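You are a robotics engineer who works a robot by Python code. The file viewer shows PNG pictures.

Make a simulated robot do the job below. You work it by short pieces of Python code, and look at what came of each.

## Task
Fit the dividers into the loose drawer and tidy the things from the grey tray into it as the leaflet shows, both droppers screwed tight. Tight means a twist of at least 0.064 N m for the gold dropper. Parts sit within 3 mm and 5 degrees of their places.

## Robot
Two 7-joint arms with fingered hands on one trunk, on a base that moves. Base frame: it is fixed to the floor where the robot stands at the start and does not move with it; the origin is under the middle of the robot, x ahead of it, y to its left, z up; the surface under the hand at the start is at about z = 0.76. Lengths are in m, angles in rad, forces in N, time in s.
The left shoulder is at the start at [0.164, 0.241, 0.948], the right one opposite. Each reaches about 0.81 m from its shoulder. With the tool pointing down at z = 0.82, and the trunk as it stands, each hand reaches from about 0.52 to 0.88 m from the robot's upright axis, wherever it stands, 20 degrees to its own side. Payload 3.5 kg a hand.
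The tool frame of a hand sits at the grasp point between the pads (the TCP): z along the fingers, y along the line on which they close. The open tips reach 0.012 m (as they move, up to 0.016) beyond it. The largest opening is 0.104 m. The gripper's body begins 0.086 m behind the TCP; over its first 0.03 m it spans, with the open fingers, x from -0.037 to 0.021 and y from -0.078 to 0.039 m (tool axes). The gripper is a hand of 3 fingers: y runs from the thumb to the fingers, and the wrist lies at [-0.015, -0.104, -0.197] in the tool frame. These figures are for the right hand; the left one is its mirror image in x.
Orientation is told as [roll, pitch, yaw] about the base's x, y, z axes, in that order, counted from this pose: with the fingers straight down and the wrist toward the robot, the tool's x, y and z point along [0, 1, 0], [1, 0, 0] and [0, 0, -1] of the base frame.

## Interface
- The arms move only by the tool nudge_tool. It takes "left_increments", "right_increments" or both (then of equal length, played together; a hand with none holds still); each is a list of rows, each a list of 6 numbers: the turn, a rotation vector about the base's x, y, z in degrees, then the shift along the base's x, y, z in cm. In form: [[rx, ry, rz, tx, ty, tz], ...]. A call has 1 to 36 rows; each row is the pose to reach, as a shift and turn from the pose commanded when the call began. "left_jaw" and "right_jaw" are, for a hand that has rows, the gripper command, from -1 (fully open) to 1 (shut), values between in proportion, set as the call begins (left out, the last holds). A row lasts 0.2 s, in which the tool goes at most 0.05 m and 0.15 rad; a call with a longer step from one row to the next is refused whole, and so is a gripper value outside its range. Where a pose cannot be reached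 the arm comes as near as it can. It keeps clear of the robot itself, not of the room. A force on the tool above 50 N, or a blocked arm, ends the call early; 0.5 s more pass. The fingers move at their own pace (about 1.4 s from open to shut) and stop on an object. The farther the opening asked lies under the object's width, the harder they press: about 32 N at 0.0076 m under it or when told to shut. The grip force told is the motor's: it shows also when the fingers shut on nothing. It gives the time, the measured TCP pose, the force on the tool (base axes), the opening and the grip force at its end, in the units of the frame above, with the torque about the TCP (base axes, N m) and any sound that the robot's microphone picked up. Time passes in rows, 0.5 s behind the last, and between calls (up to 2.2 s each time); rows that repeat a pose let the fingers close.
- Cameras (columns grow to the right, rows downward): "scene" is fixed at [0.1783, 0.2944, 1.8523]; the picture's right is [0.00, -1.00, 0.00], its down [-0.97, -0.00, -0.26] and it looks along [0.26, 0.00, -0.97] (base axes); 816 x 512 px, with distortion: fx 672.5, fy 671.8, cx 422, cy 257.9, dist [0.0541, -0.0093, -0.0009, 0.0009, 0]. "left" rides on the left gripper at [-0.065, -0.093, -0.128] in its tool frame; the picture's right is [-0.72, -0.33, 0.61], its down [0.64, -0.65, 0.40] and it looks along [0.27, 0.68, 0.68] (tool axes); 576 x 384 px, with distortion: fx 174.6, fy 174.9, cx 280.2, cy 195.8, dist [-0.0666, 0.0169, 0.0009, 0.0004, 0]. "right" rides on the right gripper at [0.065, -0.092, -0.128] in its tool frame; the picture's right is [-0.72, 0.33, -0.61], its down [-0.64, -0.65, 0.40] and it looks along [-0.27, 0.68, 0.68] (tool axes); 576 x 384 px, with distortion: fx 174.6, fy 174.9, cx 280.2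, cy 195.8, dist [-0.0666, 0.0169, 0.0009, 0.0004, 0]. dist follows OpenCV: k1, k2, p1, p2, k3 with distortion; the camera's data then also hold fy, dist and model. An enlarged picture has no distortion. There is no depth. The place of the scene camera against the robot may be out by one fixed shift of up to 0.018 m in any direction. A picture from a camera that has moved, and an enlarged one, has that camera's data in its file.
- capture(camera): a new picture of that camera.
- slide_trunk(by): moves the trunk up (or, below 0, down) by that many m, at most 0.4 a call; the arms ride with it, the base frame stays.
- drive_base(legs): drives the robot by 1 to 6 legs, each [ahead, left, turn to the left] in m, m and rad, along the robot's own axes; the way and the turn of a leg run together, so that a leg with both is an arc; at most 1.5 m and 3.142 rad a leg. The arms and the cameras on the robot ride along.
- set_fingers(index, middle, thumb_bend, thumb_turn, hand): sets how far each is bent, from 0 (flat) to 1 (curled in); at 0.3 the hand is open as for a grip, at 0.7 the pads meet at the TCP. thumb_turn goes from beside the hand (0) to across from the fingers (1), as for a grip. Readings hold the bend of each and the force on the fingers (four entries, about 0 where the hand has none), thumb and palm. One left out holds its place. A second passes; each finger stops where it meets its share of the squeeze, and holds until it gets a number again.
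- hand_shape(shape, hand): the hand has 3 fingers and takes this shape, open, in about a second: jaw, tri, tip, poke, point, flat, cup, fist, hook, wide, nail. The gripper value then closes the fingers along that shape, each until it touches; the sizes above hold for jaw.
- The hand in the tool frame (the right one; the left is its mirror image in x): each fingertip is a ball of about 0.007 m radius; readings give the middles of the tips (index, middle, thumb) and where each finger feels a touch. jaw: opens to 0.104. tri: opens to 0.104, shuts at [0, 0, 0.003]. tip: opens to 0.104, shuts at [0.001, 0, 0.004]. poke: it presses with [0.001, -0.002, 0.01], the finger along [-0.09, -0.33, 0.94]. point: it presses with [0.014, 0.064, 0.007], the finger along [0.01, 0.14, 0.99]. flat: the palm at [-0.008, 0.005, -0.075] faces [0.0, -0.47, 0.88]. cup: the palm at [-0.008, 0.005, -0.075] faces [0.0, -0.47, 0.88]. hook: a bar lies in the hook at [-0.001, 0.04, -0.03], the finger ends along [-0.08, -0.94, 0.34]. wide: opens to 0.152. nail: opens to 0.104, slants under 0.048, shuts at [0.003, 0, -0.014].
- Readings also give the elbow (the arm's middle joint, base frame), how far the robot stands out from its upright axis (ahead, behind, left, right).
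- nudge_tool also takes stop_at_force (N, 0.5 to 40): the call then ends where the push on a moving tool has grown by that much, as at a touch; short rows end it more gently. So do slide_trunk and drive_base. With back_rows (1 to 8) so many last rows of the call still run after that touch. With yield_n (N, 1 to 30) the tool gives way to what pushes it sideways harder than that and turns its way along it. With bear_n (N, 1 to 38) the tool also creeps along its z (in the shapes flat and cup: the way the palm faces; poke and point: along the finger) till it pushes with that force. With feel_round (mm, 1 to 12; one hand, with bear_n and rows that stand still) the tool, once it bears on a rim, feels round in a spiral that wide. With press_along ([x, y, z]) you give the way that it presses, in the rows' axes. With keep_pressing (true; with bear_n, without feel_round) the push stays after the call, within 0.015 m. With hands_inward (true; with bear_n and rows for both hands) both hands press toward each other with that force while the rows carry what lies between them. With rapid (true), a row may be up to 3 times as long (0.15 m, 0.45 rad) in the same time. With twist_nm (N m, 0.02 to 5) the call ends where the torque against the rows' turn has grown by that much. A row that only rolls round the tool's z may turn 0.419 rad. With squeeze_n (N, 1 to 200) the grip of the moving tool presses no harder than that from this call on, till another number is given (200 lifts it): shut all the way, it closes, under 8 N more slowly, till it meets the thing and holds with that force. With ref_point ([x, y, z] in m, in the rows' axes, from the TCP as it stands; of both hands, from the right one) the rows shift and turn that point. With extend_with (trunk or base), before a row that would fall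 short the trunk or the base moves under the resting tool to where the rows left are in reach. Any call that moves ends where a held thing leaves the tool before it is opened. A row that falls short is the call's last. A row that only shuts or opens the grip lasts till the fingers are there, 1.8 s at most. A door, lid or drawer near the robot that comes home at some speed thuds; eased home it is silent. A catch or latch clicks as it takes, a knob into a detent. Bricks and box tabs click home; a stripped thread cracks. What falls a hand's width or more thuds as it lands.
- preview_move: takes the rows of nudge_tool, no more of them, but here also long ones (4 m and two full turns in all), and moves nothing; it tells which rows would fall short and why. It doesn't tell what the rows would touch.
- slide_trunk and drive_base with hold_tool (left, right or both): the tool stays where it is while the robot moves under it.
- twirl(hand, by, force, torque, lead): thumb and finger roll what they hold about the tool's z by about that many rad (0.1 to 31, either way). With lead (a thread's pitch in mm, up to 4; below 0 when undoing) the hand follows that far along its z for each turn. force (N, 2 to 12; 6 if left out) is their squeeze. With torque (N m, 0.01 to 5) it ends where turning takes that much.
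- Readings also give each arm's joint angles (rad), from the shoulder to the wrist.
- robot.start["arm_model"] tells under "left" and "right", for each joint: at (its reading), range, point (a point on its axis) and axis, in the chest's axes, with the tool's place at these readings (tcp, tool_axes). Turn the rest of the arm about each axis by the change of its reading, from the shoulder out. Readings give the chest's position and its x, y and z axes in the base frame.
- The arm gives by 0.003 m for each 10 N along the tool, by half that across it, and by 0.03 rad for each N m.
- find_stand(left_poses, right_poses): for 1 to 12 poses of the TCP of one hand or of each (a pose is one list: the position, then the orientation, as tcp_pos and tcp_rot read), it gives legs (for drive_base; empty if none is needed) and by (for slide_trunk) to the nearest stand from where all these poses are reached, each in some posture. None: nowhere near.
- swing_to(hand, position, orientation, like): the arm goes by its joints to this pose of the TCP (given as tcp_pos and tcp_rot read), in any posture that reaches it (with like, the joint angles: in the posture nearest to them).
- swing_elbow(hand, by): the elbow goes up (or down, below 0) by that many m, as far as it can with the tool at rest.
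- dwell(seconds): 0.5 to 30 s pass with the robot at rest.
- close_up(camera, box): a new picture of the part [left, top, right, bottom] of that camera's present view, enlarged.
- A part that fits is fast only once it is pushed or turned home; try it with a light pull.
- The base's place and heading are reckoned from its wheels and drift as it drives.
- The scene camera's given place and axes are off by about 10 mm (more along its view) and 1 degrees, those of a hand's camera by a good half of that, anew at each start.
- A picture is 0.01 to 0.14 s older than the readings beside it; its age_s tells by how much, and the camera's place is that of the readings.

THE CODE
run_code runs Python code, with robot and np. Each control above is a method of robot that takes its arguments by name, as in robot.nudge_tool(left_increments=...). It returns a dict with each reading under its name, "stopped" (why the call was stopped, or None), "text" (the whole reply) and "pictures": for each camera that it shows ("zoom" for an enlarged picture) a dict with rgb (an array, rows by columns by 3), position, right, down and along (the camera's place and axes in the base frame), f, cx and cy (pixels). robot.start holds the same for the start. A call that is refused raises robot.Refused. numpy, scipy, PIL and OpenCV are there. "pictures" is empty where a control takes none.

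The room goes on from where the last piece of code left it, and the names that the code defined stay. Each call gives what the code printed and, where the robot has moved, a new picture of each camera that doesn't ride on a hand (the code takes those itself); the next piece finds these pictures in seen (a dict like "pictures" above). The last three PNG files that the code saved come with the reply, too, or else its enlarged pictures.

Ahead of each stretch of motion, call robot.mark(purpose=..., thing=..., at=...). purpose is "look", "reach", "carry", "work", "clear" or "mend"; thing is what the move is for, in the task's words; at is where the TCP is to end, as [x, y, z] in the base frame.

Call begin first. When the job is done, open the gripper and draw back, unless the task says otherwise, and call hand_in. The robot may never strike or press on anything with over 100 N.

Request:
begin()

```text
The code runs in /workdir/runs/start0.
t: 0.0
left_tcp_pos: [0.4198, 0.3594, 1.0132]
left_tcp_rot: [0.0, 0.0, 0.001]
left_wrist_force: [0.6, 0.1, -0.3]
left_moment: [0.01, 0.02, -0.02]
left_grip_width: 0.1038
left_grasp_force: 0.0
left_shape: jaw
left_bend: [0.3, 0.3, 0.3, 0.97]
left_finger forces: [0.0, 0.1, 0.0, 0.1, 0.0, 0.0]
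left_fingertips: [[-0.0056, 0.058, 0.003], [0.0101, 0.0594, 0.0037], [0.0005, -0.0591, 0.0017]]
left_joint angles: [2.334, 1.367, -0.791, 2.136, 1.792, -2.011, 0.796]
left_elbow: [0.232, 0.5328, 0.996]
right_tcp_pos: [0.556, -0.1053, 1.0657]
right_tcp_rot: [0.0, -0.001, 0.001]
right_wrist_force: [0.8, -0.1, 0.0]
right_moment: [0.04, -0.02, -0.01]
right_grip_width: 0.1038
right_grasp_force: 0.0
right_shape: jaw
right_bend: [0.3, 0.3, 0.3, 0.97]
right_finger forces: [0.0, 0.0, 0.1, 0.1, 0.0, 0.0]
right_fingertips: [[0.0068, 0.0577, 0.0028], [-0.0107, 0.0586, 0.0037], [0.0002, -0.0592, 0.0017]]
right_joint angles: [2.459, 0.412, -1.065, 1.611, -1.728, 2.007, -2.018]
right_elbow: [0.4136, -0.339, 1.0925]
trunk travel left (down, up): [-0.05, 0.704]
robot x, y, heading: [-0.0012, -0.0005, -0.001]
stands out: [0.633, 0.24, 0.602, 0.412]
chest position: [0.145, 0.0005, 0.9556]
chest axes: [[0.9141, 0.0, -0.4054], [0.0, 1.0, 0.0], [0.4054, 0.0, 0.9141]]
at 0 s; pictures: scene
```

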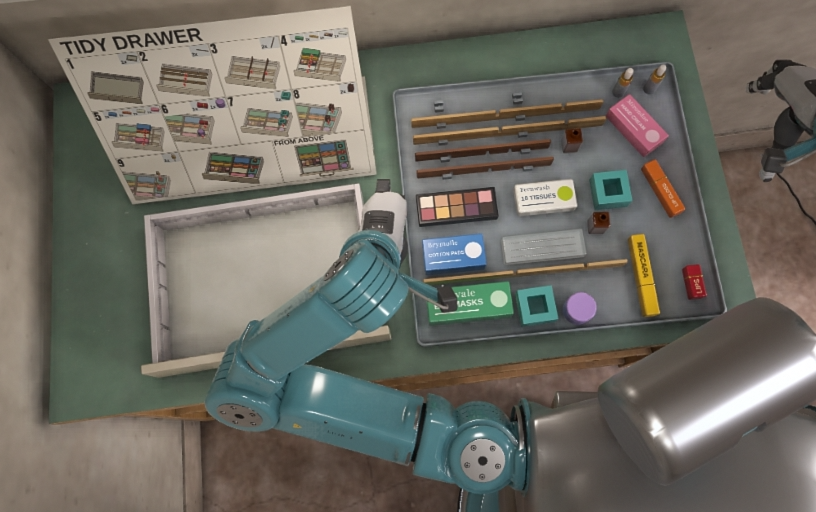

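```python
from PIL import Image
import cv2
print(robot.start.keys())
print(robot.start['text'] if 'text' in robot.start else '')
def sv(p,name):
    Image.fromarray(np.asarray(p['rgb']).astype(np.uint8)).save(name)
r=robot.close_up(camera='scene',box=[45,0,385,210])
print(r['text'])
z=r['pictures']['zoom']
print(z.keys(), z['rgb'].shape)
sv(z,'leaf.png')
print({k:v for k,v in robot.start['pictures']['scene'].items() if k!='rgb'})
print({k:v for k,v in z.items() if k!='rgb'})
```

```text
dict_keys(['stopped', 'text', 't', 'left_tcp_pos', 'left_tcp_rot', 'left_wrist_force', 'left_moment', 'left_grip_width', 'left_grasp_force', 'left_shape', 'left_bend', 'left_finger forces', 'left_fingertips', 'left_joint angles', 'left_elbow', 'right_tcp_pos', 'right_tcp_rot', 'right_wrist_force', 'right_moment', 'right_grip_width', 'right_grasp_force', 'right_shape', 'right_bend', 'right_finger forces', 'right_fingertips', 'right_joint angles', 'right_elbow', 'trunk travel left (down, up)', 'robot x, y, heading', 'stands out', 'chest position', 'chest axes', 'pictures', 'arm_model'])
t: 0.0
left_tcp_pos: [0.4198, 0.3594, 1.0132]
left_tcp_rot: [0.0, 0.0, 0.001]
left_wrist_force: [0.6, 0.1, -0.3]
left_moment: [0.01, 0.02, -0.02]
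left_grip_width: 0.1038
left_grasp_force: 0.0
left_shape: jaw
left_bend: [0.3, 0.3, 0.3, 0.97]
left_finger forces: [0.0, 0.1, 0.0, 0.1, 0.0, 0.0]
left_fingertips: [[-0.0056, 0.058, 0.003], [0.0101, 0.0594, 0.0037], [0.0005, -0.0591, 0.0017]]
left_joint angles: [2.334, 1.367, -0.791, 2.136, 1.792, -2.011, 0.796]
left_elbow: [0.232, 0.5328, 0.996]
right_tcp_pos: [0.556, -0.1053, 1.0657]
right_tcp_rot: [0.0, -0.001, 0.001]
right_wrist_force: [0.8, -0.1, 0.0]
right_moment: [0.04, -0.02, -0.01]
right_grip_width: 0.1038
right_grasp_force: 0.0
right_shape: jaw
right_bend: [0.3, 0.3, 0.3, 0.97]
right_finger forces: [0.0, 0.0, 0.1, 0.1, 0.0, 0.0]
right_fingertips: [[0.0068, 0.0577, 0.0028], [-0.0107, 0.0586, 0.0037], [0.0002, -0.0592, 0.0017]]
right_joint angles: [2.459, 0.412, -1.065, 1.611, -1.728, 2.007, -2.018]
right_elbow: [0.4136, -0.339, 1.0925]
trunk travel left (down, up): [-0.05, 0.704]
robot x, y, heading: [-0.0012, -0.0005, -0.001]
stands out: [0.633, 0.24, 0.602, 0.412]
chest position: [0.145, 0.0005, 0.9556]
chest axes: [[0.9141, 0.0, -0.4054], [0.0, 1.0, 0.0], [0.4054, 0.0, 0.9141]]
2.44 times; it has an f, cx and cy of its own
dict_keys(['position', 'right', 'down', 'along', 'f', 'cx', 'cy', 'age_s', 'rgb']) (510, 816, 3)
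{'position': array([0.1783, 0.2944, 1.8523]), 'right': array([ 0.0011, -1.    ,  0.    ]), 'down': array([-0.9651, -0.0011, -0.2617]), 'along': array([ 2.617e-01,  3.000e-04, -9.651e-01]), 'f': 672.5, 'cx': 422.0, 'cy': 257.9, 'fy': 671.8, 'dist': array([ 0.0541, -0.0093, -0.0009,  0.0009,  0.    ]), 'model': 'radial', 'age_s': 0.099}
{'position': array([0.1783, 0.2944, 1.8523]), 'right': array([ 0.0011, -1.    ,  0.    ]), 'down': array([-0.9651, -0.0011, -0.2617]), 'along': array([ 2.617e-01,  3.000e-04, -9.651e-01]), 'f': 1639.2, 'cx': 905.6, 'cy': 624.2, 'age_s': 0.099}
at 0 s; pictures: leaf.png
```

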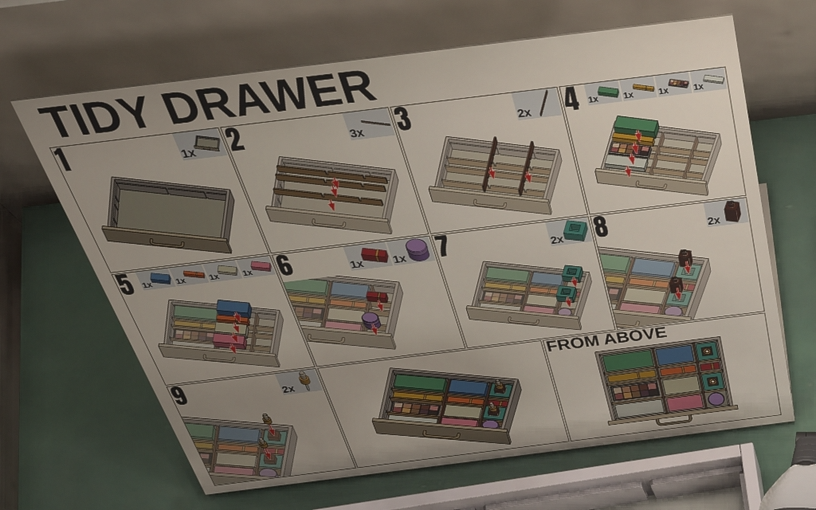

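```python
def zoom(box,name,cam='scene'):
    r=robot.close_up(camera=cam,box=[float(b) for b in box])
    z=r['pictures']['zoom']; sv(z,name); return z
z1=zoom([280,128,370,186],'a.png')
z2=zoom([190,140,280,196],'b.png')
z3=zoom([140,40,220,100],'c.png')
```

```text
at 0 s; pictures: a.png, b.png, c.png
```

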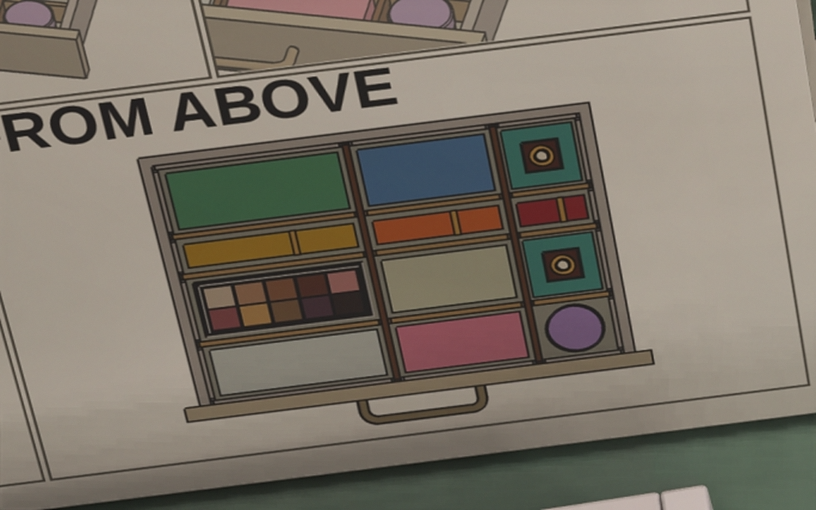

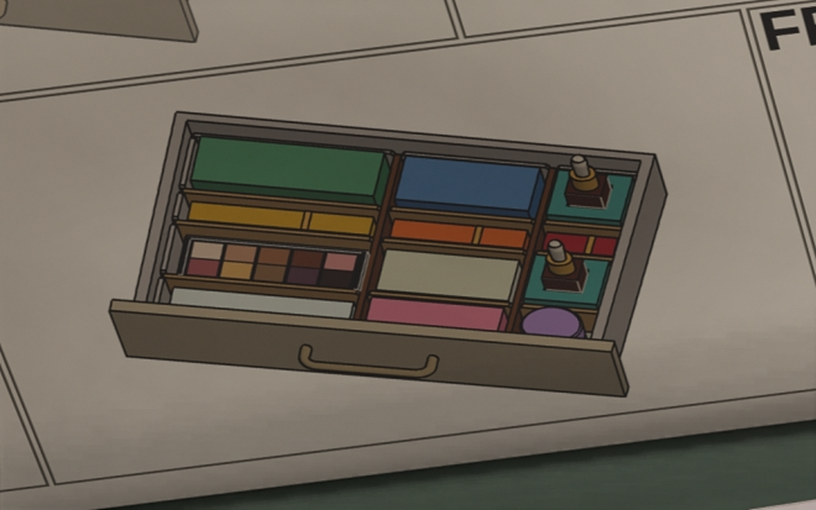

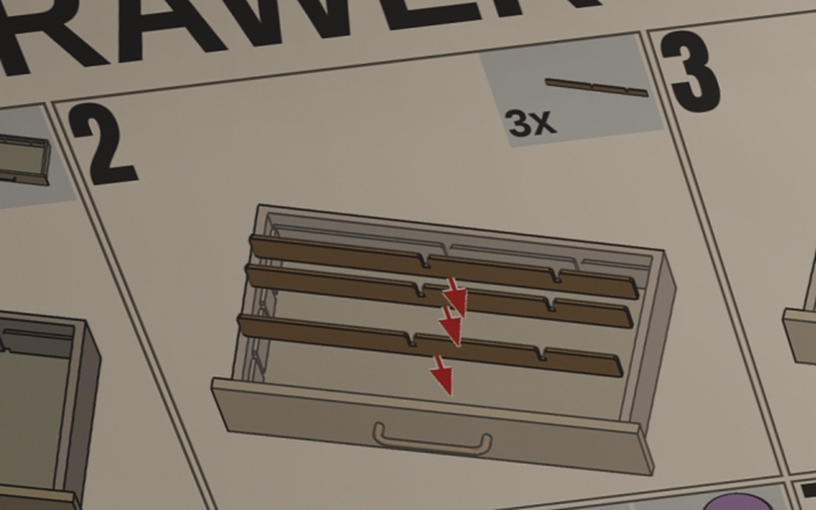

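```python
z1=zoom([205,30,295,95],'a.png')
z2=zoom([275,25,365,90],'b.png')
z3=zoom([90,95,180,160],'c.png')
```

```text
at 0 s; pictures: a.png, b.png, c.png
```

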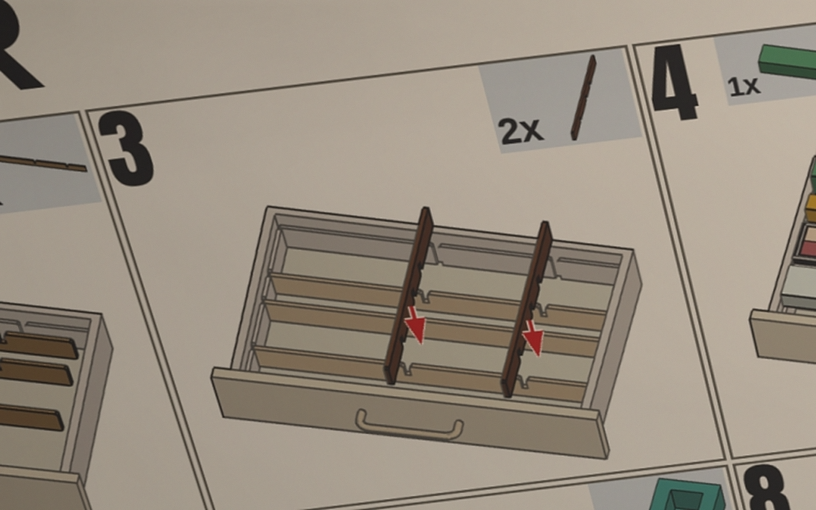

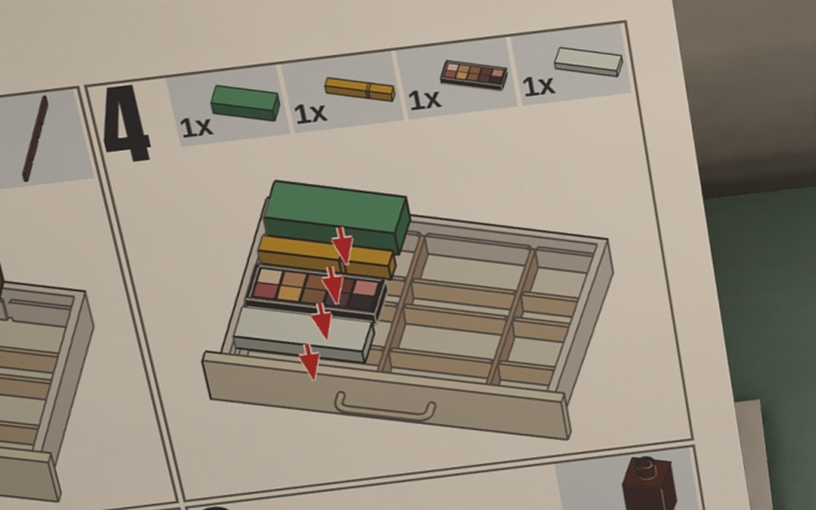

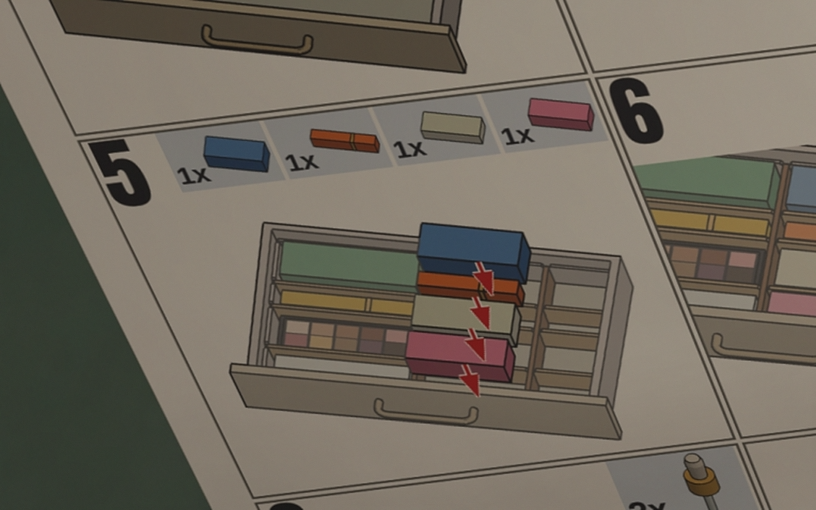

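```python
z1=zoom([155,90,245,150],'a.png')
z2=zoom([225,80,365,145],'b.png')
z3=zoom([110,150,200,206],'c.png')
```

```text
at 0 s; pictures: a.png, b.png, c.png
```

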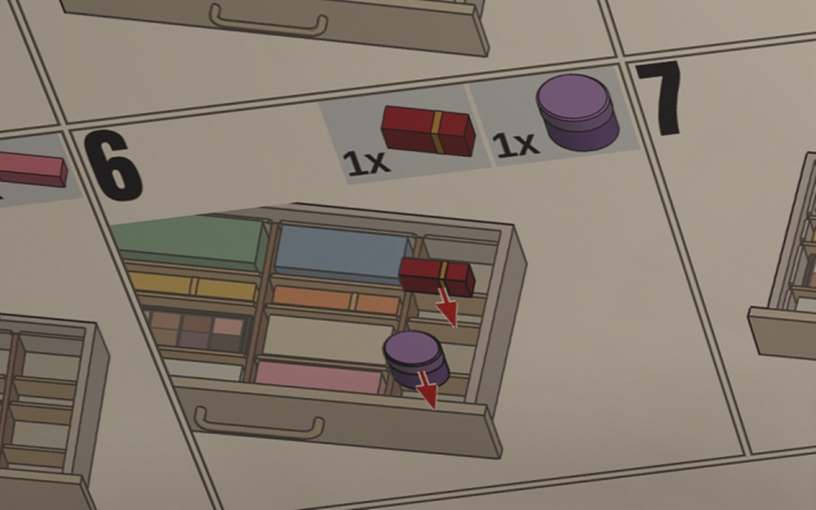

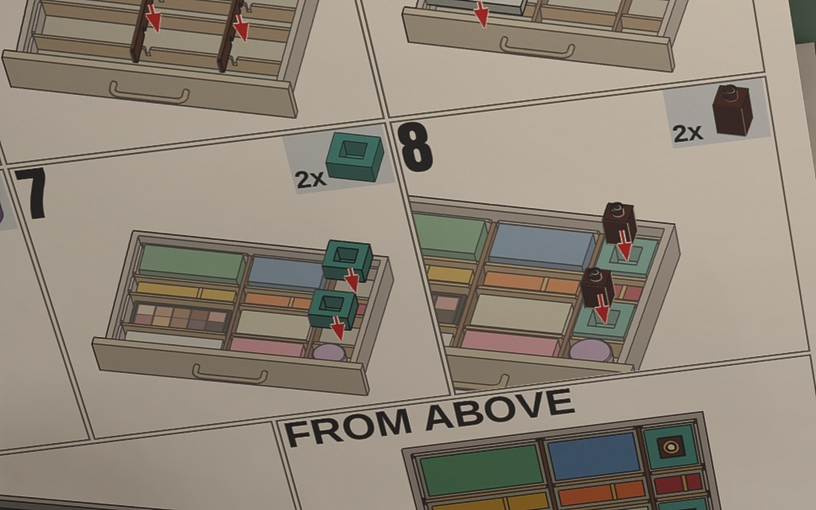

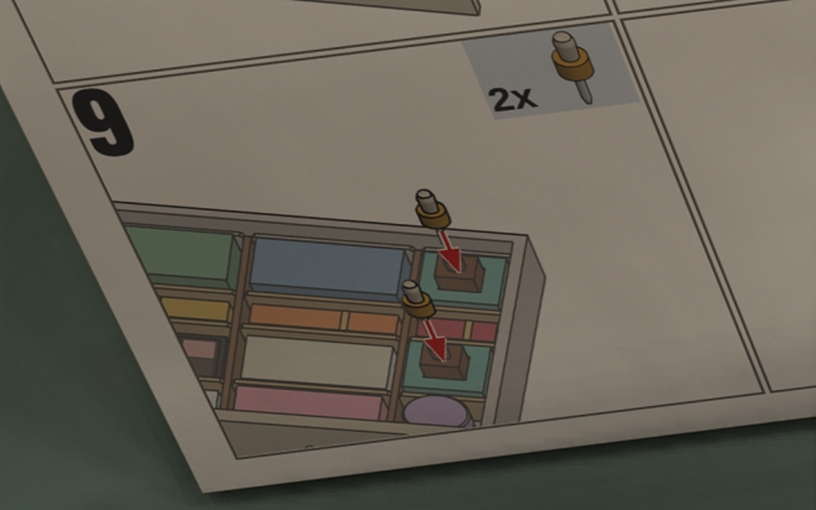

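```python
z1=zoom([385,55,735,355],'a.png')
z2=zoom([395,75,625,195],'b.png')
z3=zoom([130,175,400,385],'c.png')
```

```text
at 0 s; pictures: a.png, b.png, c.png
```

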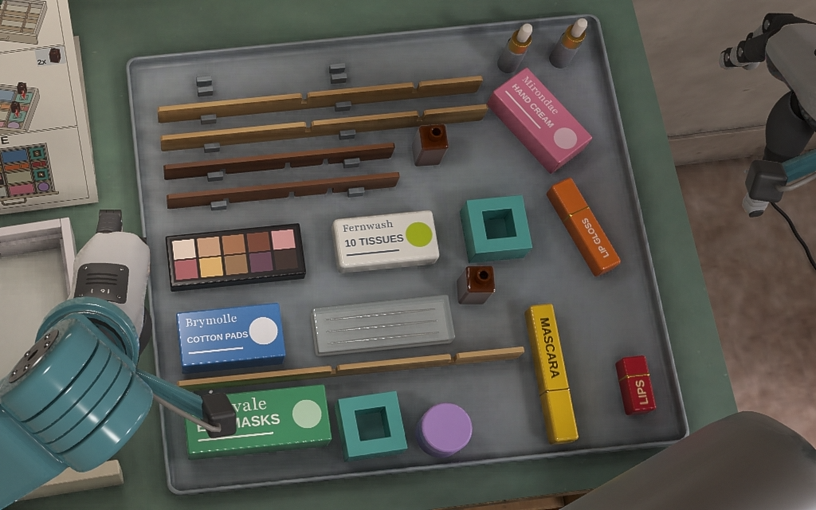

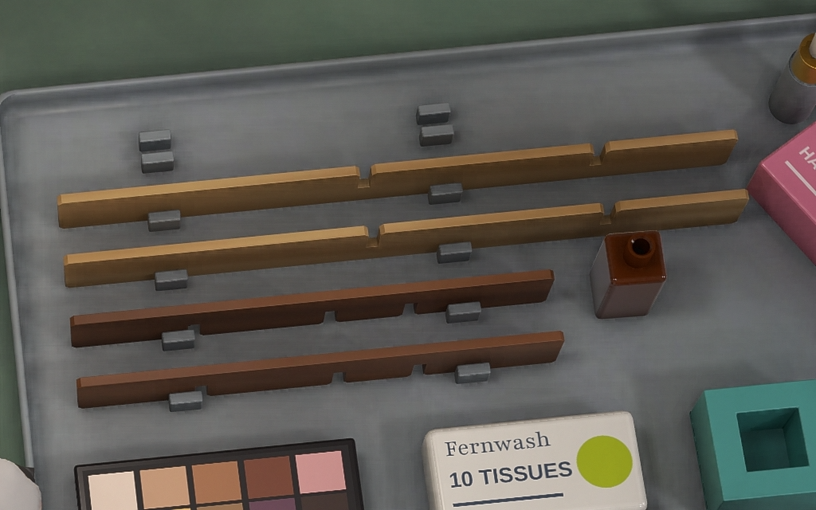

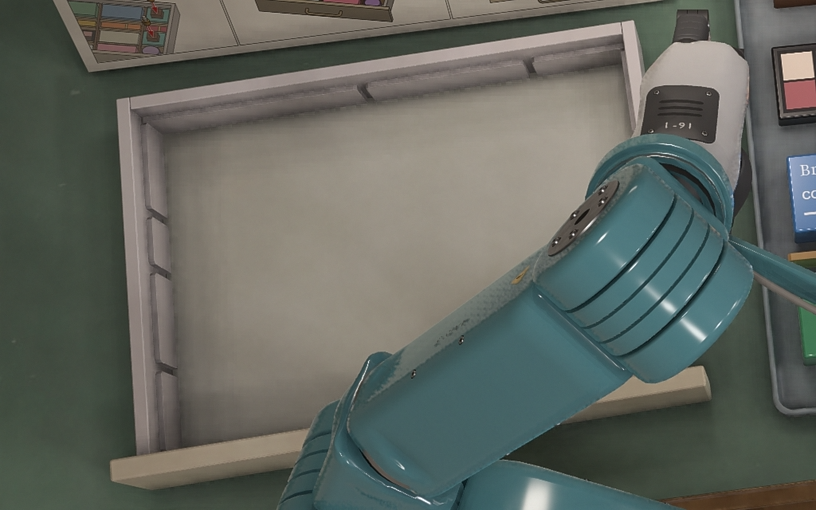

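```python
L0=robot.capture(camera='left')['pictures']['left']
R0=robot.capture(camera='right')['pictures']['right']
def up(p,name,k=2):
    Image.fromarray(np.asarray(p['rgb']).astype(np.uint8)).resize((p['rgb'].shape[1]*k,p['rgb'].shape[0]*k),Image.LANCZOS).save(name)
up(L0,'a.png');up(R0,'b.png')
print({k:v for k,v in L0.items() if k!='rgb'})
print({k:v for k,v in R0.items() if k!='rgb'})
z3=zoom([400,215,640,335],'c.png')
print(robot.start['arm_model'])
```

```text
{'position': array([0.3263, 0.2937, 1.1413]), 'right': array([-0.327 , -0.7187, -0.6137]), 'down': array([-0.6529,  0.6413, -0.4031]), 'along': array([ 0.6833,  0.2688, -0.6789]), 'f': 174.6, 'cx': 280.2, 'cy': 195.8, 'fy': 174.9, 'dist': array([-0.0666,  0.0169,  0.0009,  0.0004,  0.    ]), 'model': 'radial', 'age_s': 0.1}
{'position': array([ 0.4634, -0.0405,  1.1926]), 'right': array([ 0.3259, -0.7188,  0.6141]), 'down': array([-0.6532, -0.6408, -0.4036]), 'along': array([ 0.6835, -0.2695, -0.6783]), 'f': 174.6, 'cx': 280.2, 'cy': 195.8, 'fy': 174.9, 'dist': array([-0.0666,  0.0169,  0.0009,  0.0004,  0.    ]), 'model': 'radial', 'age_s': 0.082}
{'left': {'at': [2.33385, 1.36607, -0.79133, 2.13646, 1.7921, -2.0101, 0.79622], 'range': [[-1.15192, 2.96706], [-0.40143, 2.56563], [-2.56563, 2.56563], [0.03491, 2.51327], [-2.86234, 2.86234], [-2.00713, 2.00713], [-3.00197, 3.00197]], 'point': [[0.02, 0.1735, 0.0], [0.02, 0.2405, 0.0], [0.0333, 0.3291, 0.0127], [0.0648, 0.5317, 0.0708], [0.063, 0.4956, 0.1571], [0.0508, 0.3731, 0.301], [0.0989, 0.3731, 0.2743]], 'axis': [[0.0, -1.0, 0.0], [-0.6912, 0.0, 0.7227], [-0.1469, -0.9791, -0.1405], [0.989, -0.1429, -0.0384], [0.064, 0.6469, -0.7599], [-0.3473, -0.6994, -0.6247], [-0.874, -0.0001, 0.486]], 'slides': [False, False, False, False, False, False, False], 'tcp':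 [0.2263, 0.358, 0.163], 'tool_axes': [[-0.0002, 1.0, 0.0], [0.9141, 0.0001, 0.4055], [0.4055, 0.0001, -0.9141]]}, 'right': {'at': [2.45952, 0.41172, -1.06465, 1.61164, -1.72823, 2.00748, -2.01778], 'range': [[-1.15192, 2.96706], [-0.40143, 2.56563], [-2.56563, 2.56563], [0.03491, 2.51327], [-2.86234, 2.86234], [-2.00713, 2.00713], [-3.00197, 3.00197]], 'point': [[0.02, -0.1735, 0.0], [0.02, -0.2405, 0.0], [0.0723, -0.2767, 0.0644], [0.1898, -0.3382, 0.2312], [0.1902, -0.2759, 0.3011], [0.1563, -0.1212, 0.4048], [0.2043, -0.1212, 0.378]], 'axis': [[0.0, -1.0, 0.0], [0.7763, 0.0, -0.6304], [0.5777, -0.4001, 0.7114], [-0.8012, -0.4444, 0.4007], [-0.1792, 0.8172, 0.5478], [-0.4383, 0.4322, -0.7881], [0.8739, 0.0, -0.486]], 'slides': [False, False, False, False, False, False, False], 'tcp': [0.3317, -0.1061, 0.2668], 'tool_axes': [[0.0, 1.0, 0.0], [0.9141, 0.0, 0.4055], [0.4055, 0.0, -0.9141]]}}
at 0 s; pictures: a.png, b.png, c.png
```

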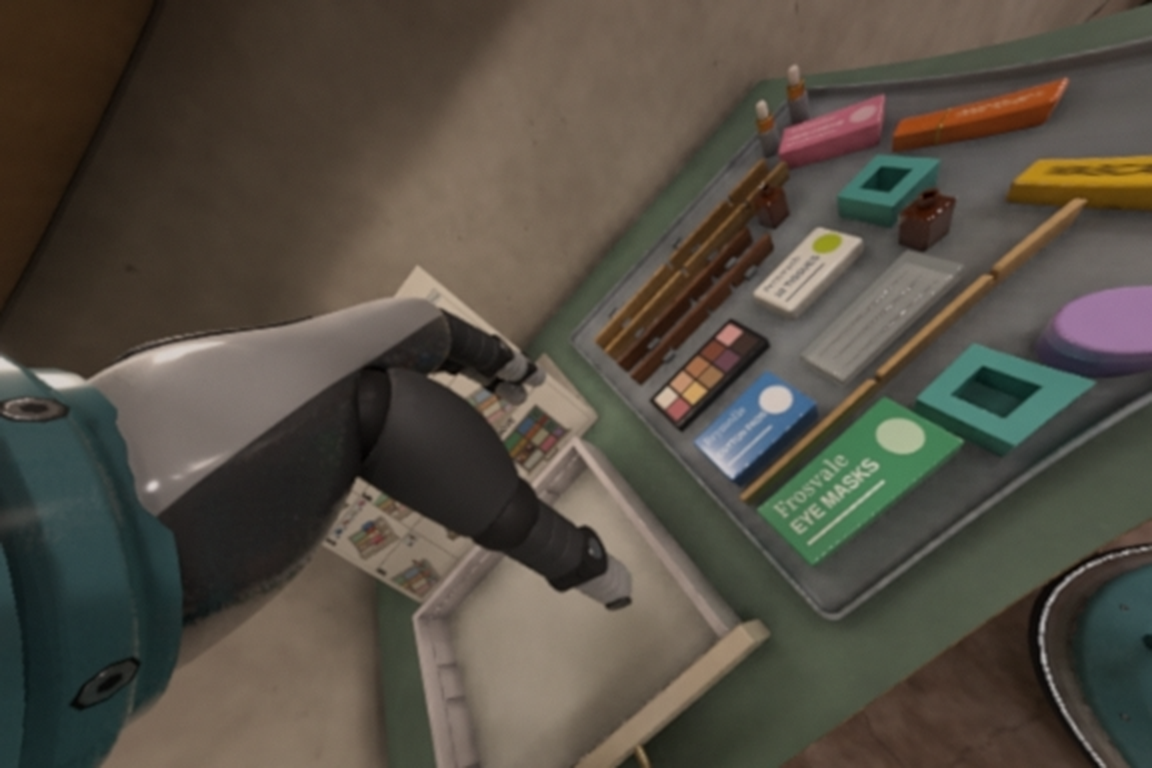

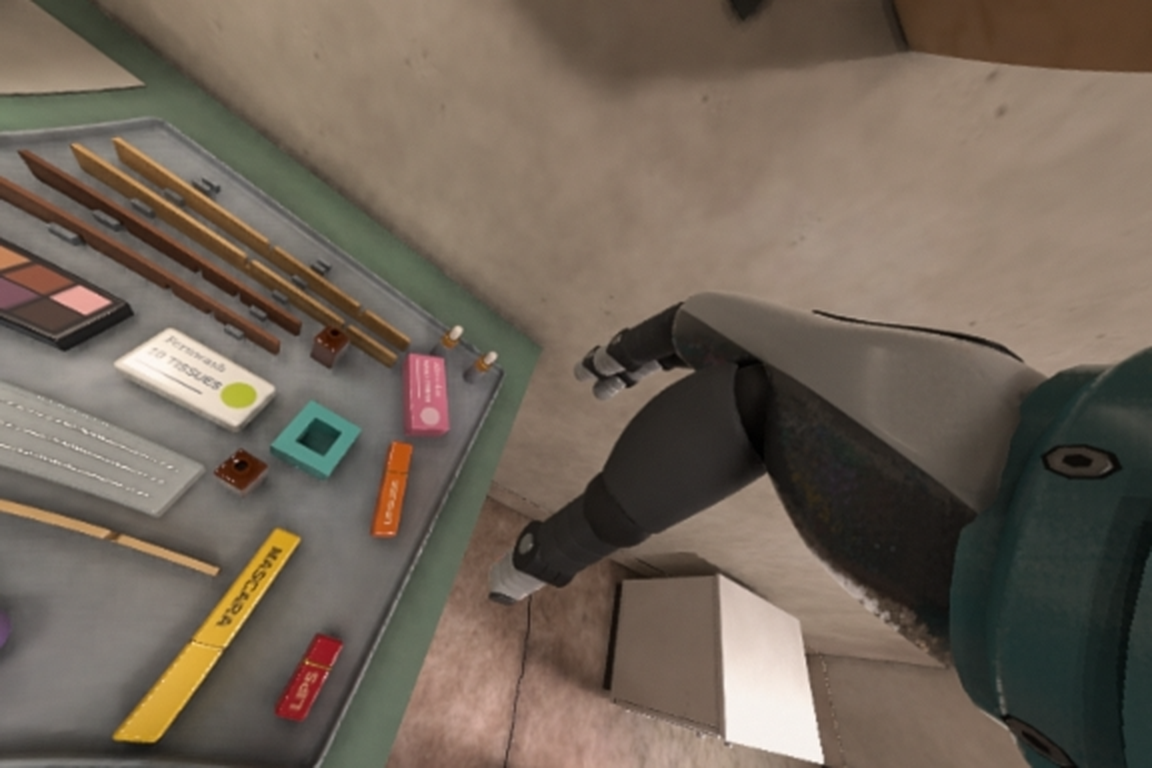

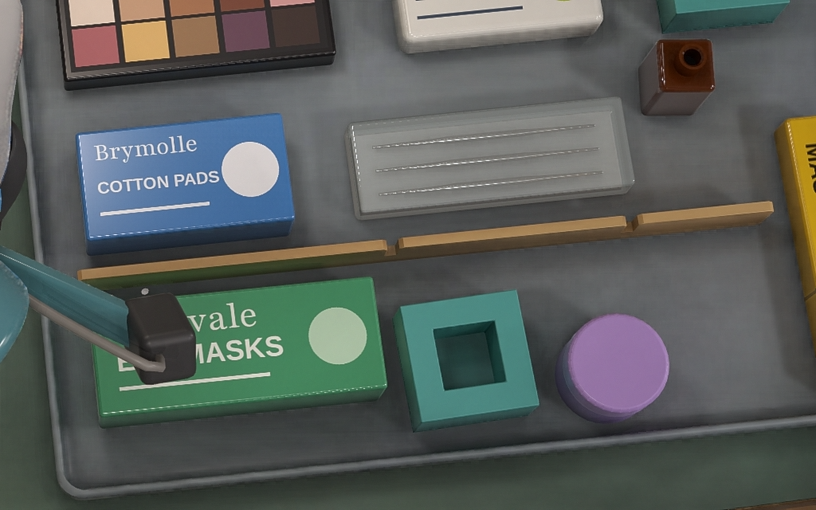

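```python
import pickle, scipy
from scipy.spatial.transform import Rotation as Rot
from scipy.optimize import least_squares
np.set_printoptions(precision=4,suppress=True,linewidth=160)
S0=robot.start['pictures']['scene']
def camR(p):
    M=np.array([p['right'],p['down'],p['along']],float)
    u,s,vt=np.linalg.svd(M); return u@vt
def Kd(p):
    K=np.array([[p['f'],0,p['cx']],[0,p.get('fy',p['f']),p['cy']],[0,0,1.]])
    d=np.array(p.get('dist',np.zeros(5)),float)
    return K,d
def norm_pts(p,uv):
    K,d=Kd(p); uv=np.array(uv,float).reshape(-1,1,2)
    return cv2.undistortPointsIter(uv,K,d,None,None,(3,100,1e-10)).reshape(-1,2)
def ray0(p,uv):
    n=norm_pts(p,uv); v=np.c_[n,np.ones(len(n))]@camR(p)
    return v/np.linalg.norm(v,axis=1)[:,None]
def onz0(p,uv,z):
    v=ray0(p,uv); o=np.array(p['position'])
    return o+v*((z-o[2])/v[:,2])[:,None]
pts={'tray BL':(394,90),'tray BR':(677,63),'tray FR':(726,313),'tray FL':(418,346),'drawer BL':(144,216),'drawer BR':(360,185),'front L':(142,367),'front R':(389,328),'table FL':(50,422),'table BL':(50,90),'table BR':(683,10),'leaf FL':(133,203),'leaf FR':(375,175),'dropper1':(628,72),'dropper2':(661,69),'lips':(695,281)}
for k,v in pts.items(): print(k,onz0(S0,v,0.76)[0],onz0(S0,v,0.81)[0])
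import inspect
print([m for m in dir(robot) if not m.startswith('_')])
```

```text
tray BL [0.7875 0.3455 0.76  ] [0.7596 0.3432 0.81  ]
tray BR [ 0.8389 -0.164   0.76  ] [ 0.8087 -0.143   0.81  ]
tray FR [ 0.3818 -0.2001  0.76  ] [ 0.3725 -0.1774  0.81  ]
tray FL [0.3261 0.3011 0.76  ] [0.3193 0.3008 0.81  ]
drawer BL [0.5475 0.7668 0.76  ] [0.5306 0.7452 0.81  ]
drawer BR [0.6053 0.4023 0.76  ] [0.5858 0.3973 0.81  ]
front L [0.293  0.7421 0.76  ] [0.2877 0.7216 0.81  ]
front R [0.3555 0.3486 0.76  ] [0.3474 0.3461 0.81  ]
table FL [0.209  0.8729 0.76  ] [0.2076 0.8464 0.81  ]
table BL [0.7819 0.9545 0.76  ] [0.7543 0.9243 0.81  ]
table BR [ 0.9473 -0.1841  0.76  ] [ 0.9121 -0.1622  0.81  ]
leaf FL [0.5708 0.7877 0.76  ] [0.5529 0.7652 0.81  ]
leaf FR [0.6239 0.3767 0.76  ] [0.6035 0.3729 0.81  ]
dropper1 [ 0.8218 -0.0755  0.76  ] [ 0.7924 -0.0586  0.81  ]
dropper2 [ 0.8272 -0.1346  0.76  ] [ 0.7975 -0.115   0.81  ]
lips [ 0.4352 -0.1562  0.76  ] [ 0.4235 -0.1356  0.81  ]
['Refused', 'start']
at 0 s; pictures: none, as the robot has not moved
```

```python
import time
def mosaic(cam,box,k=6.0):
    W,H=(816,512) if cam=='scene' else (576,384)
    tw,th=W/k,H/k
    x0,y0,x1,y1=box
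    nx=max(1,int(np.ceil((x1-x0-tw)/(tw*0.85)))+1); ny=max(1,int(np.ceil((y1-y0-th)/(th*0.85)))+1)
    xs=np.linspace(x0,max(x0,x1-tw),nx); ys=np.linspace(y0,max(y0,y1-th),ny)
    tiles=[]
    for y in ys:
        for x in xs:
            x=min(x,W-tw); y=min(y,H-th)
            tiles.append(robot.close_up(camera=cam,box=[float(x),float(y),float(x+tw),float(y+th)])['pictures']['zoom'])
    f=(672.5 if cam=='scene' else 174.6)*k
    ext=[]
    for t in tiles:
        h,w=t['rgb'].shape[:2]
        ext.append([(0-t['cx'])/t['f']*f,(0-t['cy'])/t['f']*f,(w-1-t['cx'])/t['f']*f,(h-1-t['cy'])/t['f']*f])
    ext=np.array(ext); ox,oy=np.floor(ext[:,0].min()),np.floor(ext[:,1].min())
    Wd,Hd=int(ext[:,2].max()-ox)+1,int(ext[:,3].max()-oy)+1
    acc=np.zeros((Hd,Wd,3),np.float32); ws=np.zeros((Hd,Wd),np.float32)
    for t in tiles:
        h,w=t['rgb'].shape[:2]; s=f/t['f']
        A=np.array([[s,0,-t['cx']*s-ox],[0,s,-t['cy']*s-oy]])
        wy=np.minimum(np.arange(h)+1,h-np.arange(h)); wx=np.minimum(np.arange(w)+1,w-np.arange(w))
        wt=(np.minimum(np.outer(wy,np.ones(w)),np.outer(np.ones(h),wx)).astype(np.float32))**2
        im=cv2.warpAffine(np.asarray(t['rgb']).astype(np.float32),A,(Wd,Hd),flags=cv2.INTER_CUBIC,borderMode=cv2.BORDER_REPLICATE)
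        wm=cv2.warpAffine(wt,A,(Wd,Hd))
        acc+=im*wm[...,None]; ws+=wm
    rgb=np.clip(acc/np.maximum(ws,1e-6)[...,None],0,255).astype(np.uint8)
    p={kk:tiles[0][kk] for kk in ('position','right','down','along')}
    p.update(rgb=rgb,f=f,cx=-ox,cy=-oy,cam=cam,tiles=[(t['f'],t['cx'],t['cy'],t['rgb'].shape) for t in tiles])
    return p
t0=time.time()
MS=mosaic('scene',[40,0,816,430])
print(time.time()-t0,MS['rgb'].shape,MS['tiles'][:4],len(MS['tiles']))
Image.fromarray(MS['rgb']).resize((MS['rgb'].shape[1]//3,MS['rgb'].shape[0]//3),Image.LANCZOS).save('a.png')
```

```text
82.91000390052795 (2568, 4605, 3) [(4035.1, 2262.0, 1526.5, (510, 816, 3)), (4042.8, 1641.1, 1535.8, (510, 816, 3)), (4060.3, 1012.0, 1545.5, (510, 816, 3)), (4053.0, 372.4, 1544.2, (510, 816, 3))] 42
at 0 s; pictures: a.png
```

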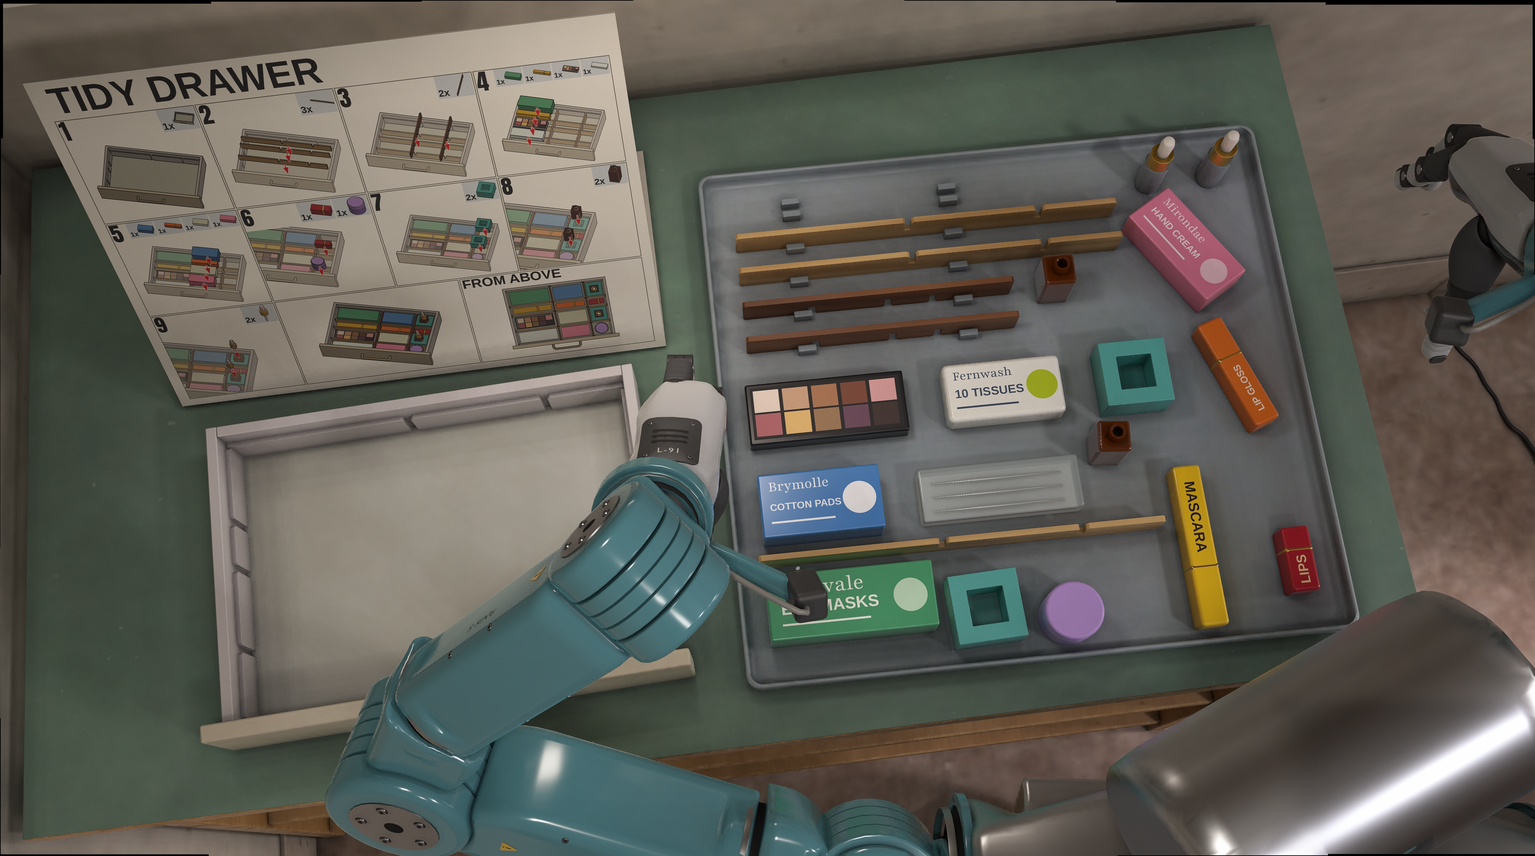

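```python
t0=time.time()
ML=mosaic('left',[195,20,576,384],k=4.0)
MR=mosaic('right',[0,50,320,384],k=4.0)
print(time.time()-t0,ML['rgb'].shape,MR['rgb'].shape)
def show(p,name,box=None,s=1.0,grid=None,pts=None,gain=1.0):
    im=p['rgb']
    if box is None: box=[0,0,im.shape[1],im.shape[0]]
    x0,y0,x1,y1=[int(round(b)) for b in box]
    A=np.array([[s,0,(-x0+0.5)*s-0.5],[0,s,(-y0+0.5)*s-0.5]])
    src=np.asarray(im).astype(np.uint8)
    if s<0.8: src=cv2.GaussianBlur(src,(0,0),0.4/s)
    c=cv2.warpAffine(src,A,(int((x1-x0)*s),int((y1-y0)*s)),flags=cv2.INTER_CUBIC)
    if gain!=1.0: c=np.clip(c.astype(np.float32)*gain,0,255).astype(np.uint8)
    c=np.ascontiguousarray(c)
    if grid:
        for x in range(int(np.ceil(x0/grid))*grid,x1,grid):
            X=int(round((x-x0+0.5)*s-0.5)); cv2.line(c,(X,0),(X,8),(255,255,0),1); cv2.putText(c,str(x),(X+2,20),0,0.38,(255,255,0),1,cv2.LINE_AA)
            for y in range(int(np.ceil(y0/grid))*grid,y1,grid):
                Y=int(round((y-y0+0.5)*s-0.5)); cv2.drawMarker(c,(X,Y),(255,255,0),cv2.MARKER_CROSS,5,1)
        for y in range(int(np.ceil(y0/grid))*grid,y1,grid):
            Y=int(round((y-y0+0.5)*s-0.5)); cv2.line(c,(0,Y),(8,Y),(255,255,0),1); cv2.putText(c,str(y),(10,Y+4),0,0.38,(255,255,0),1,cv2.LINE_AA)
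    if pts is not None:
        for q in pts:
            X=(q[0]-x0+0.5)*s-0.5;Y=(q[1]-y0+0.5)*s-0.5
            if abs(X)<1e4 and abs(Y)<1e4: cv2.circle(c,(int(X*16),int(Y*16)),3*16,(255,0,0),1,cv2.LINE_AA,4)
    Image.fromarray(c).save(name)
    return c
show(ML,'a.png',s=0.7,grid=200); show(MR,'b.png',s=0.7,grid=200)
```

```text
18.576132774353027 (1553, 1626, 3) (1427, 1367, 3)
at 0 s; pictures: a.png, b.png
```

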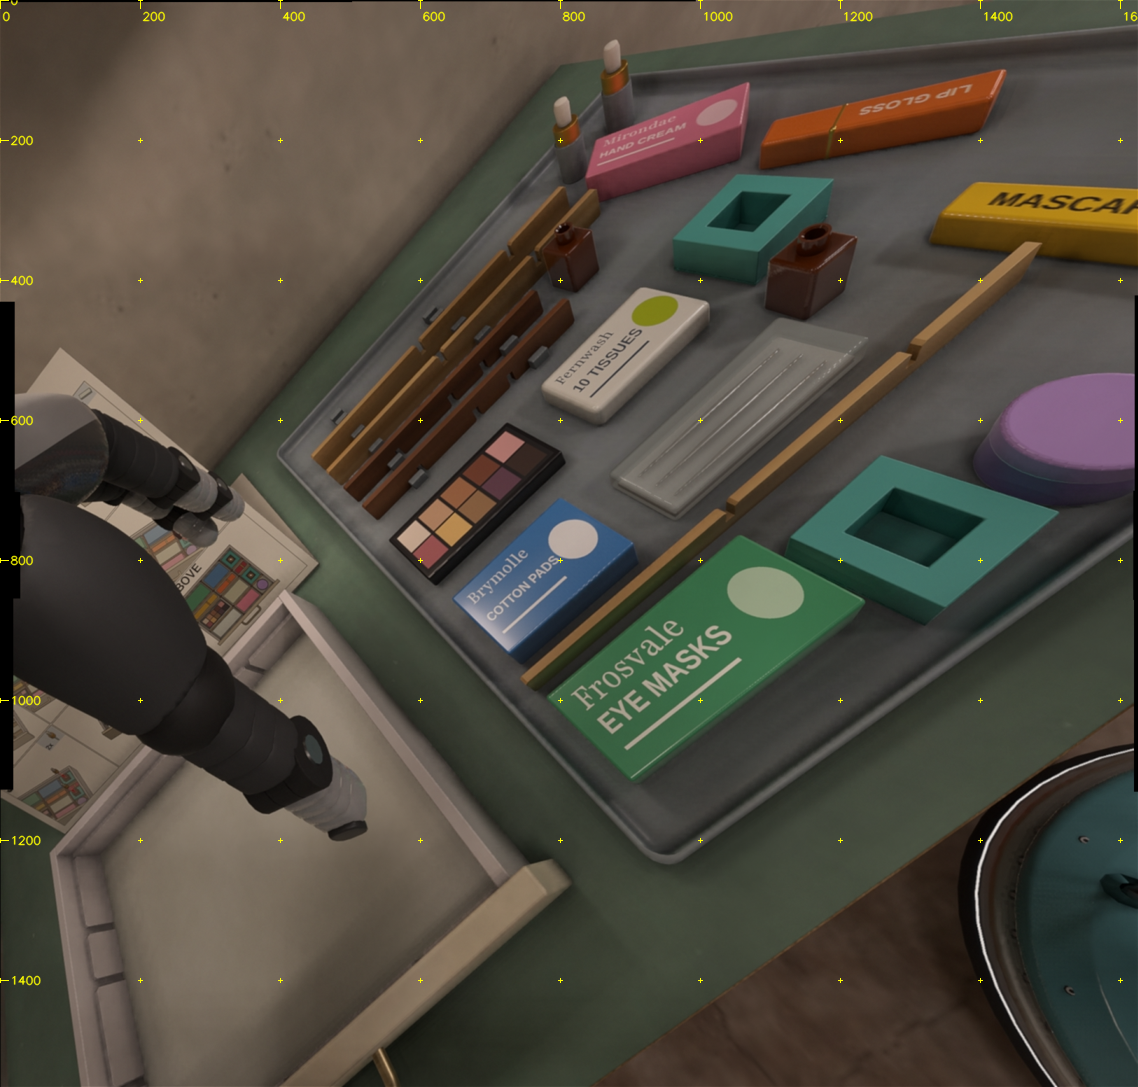

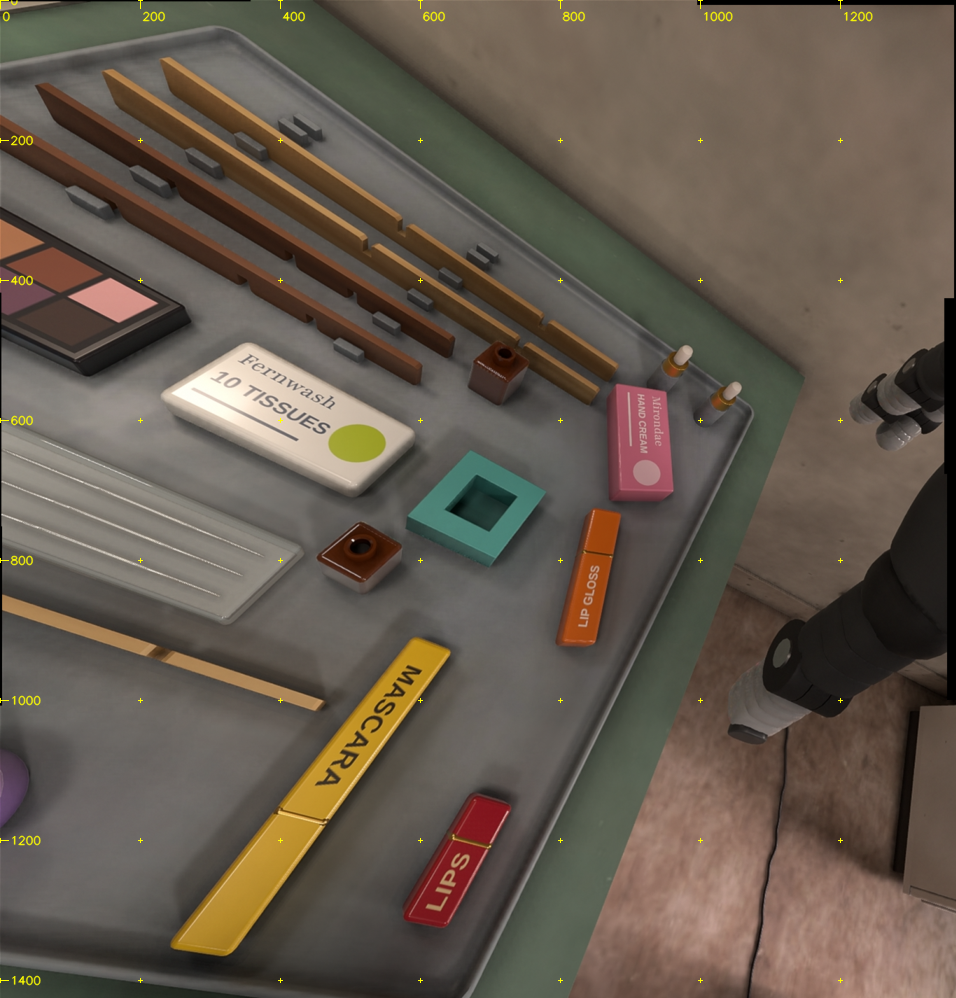

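```python
show(MS,'a.png',[2100,450,3500,1400],s=1.0,grid=100)
show(MS,'b.png',[2150,1250,3550,2100],s=1.0,grid=100)
show(MS,'c.png',[3200,350,4200,1950],s=0.75,grid=100)
```

```text
at 0 s; pictures: a.png, b.png, c.png
```

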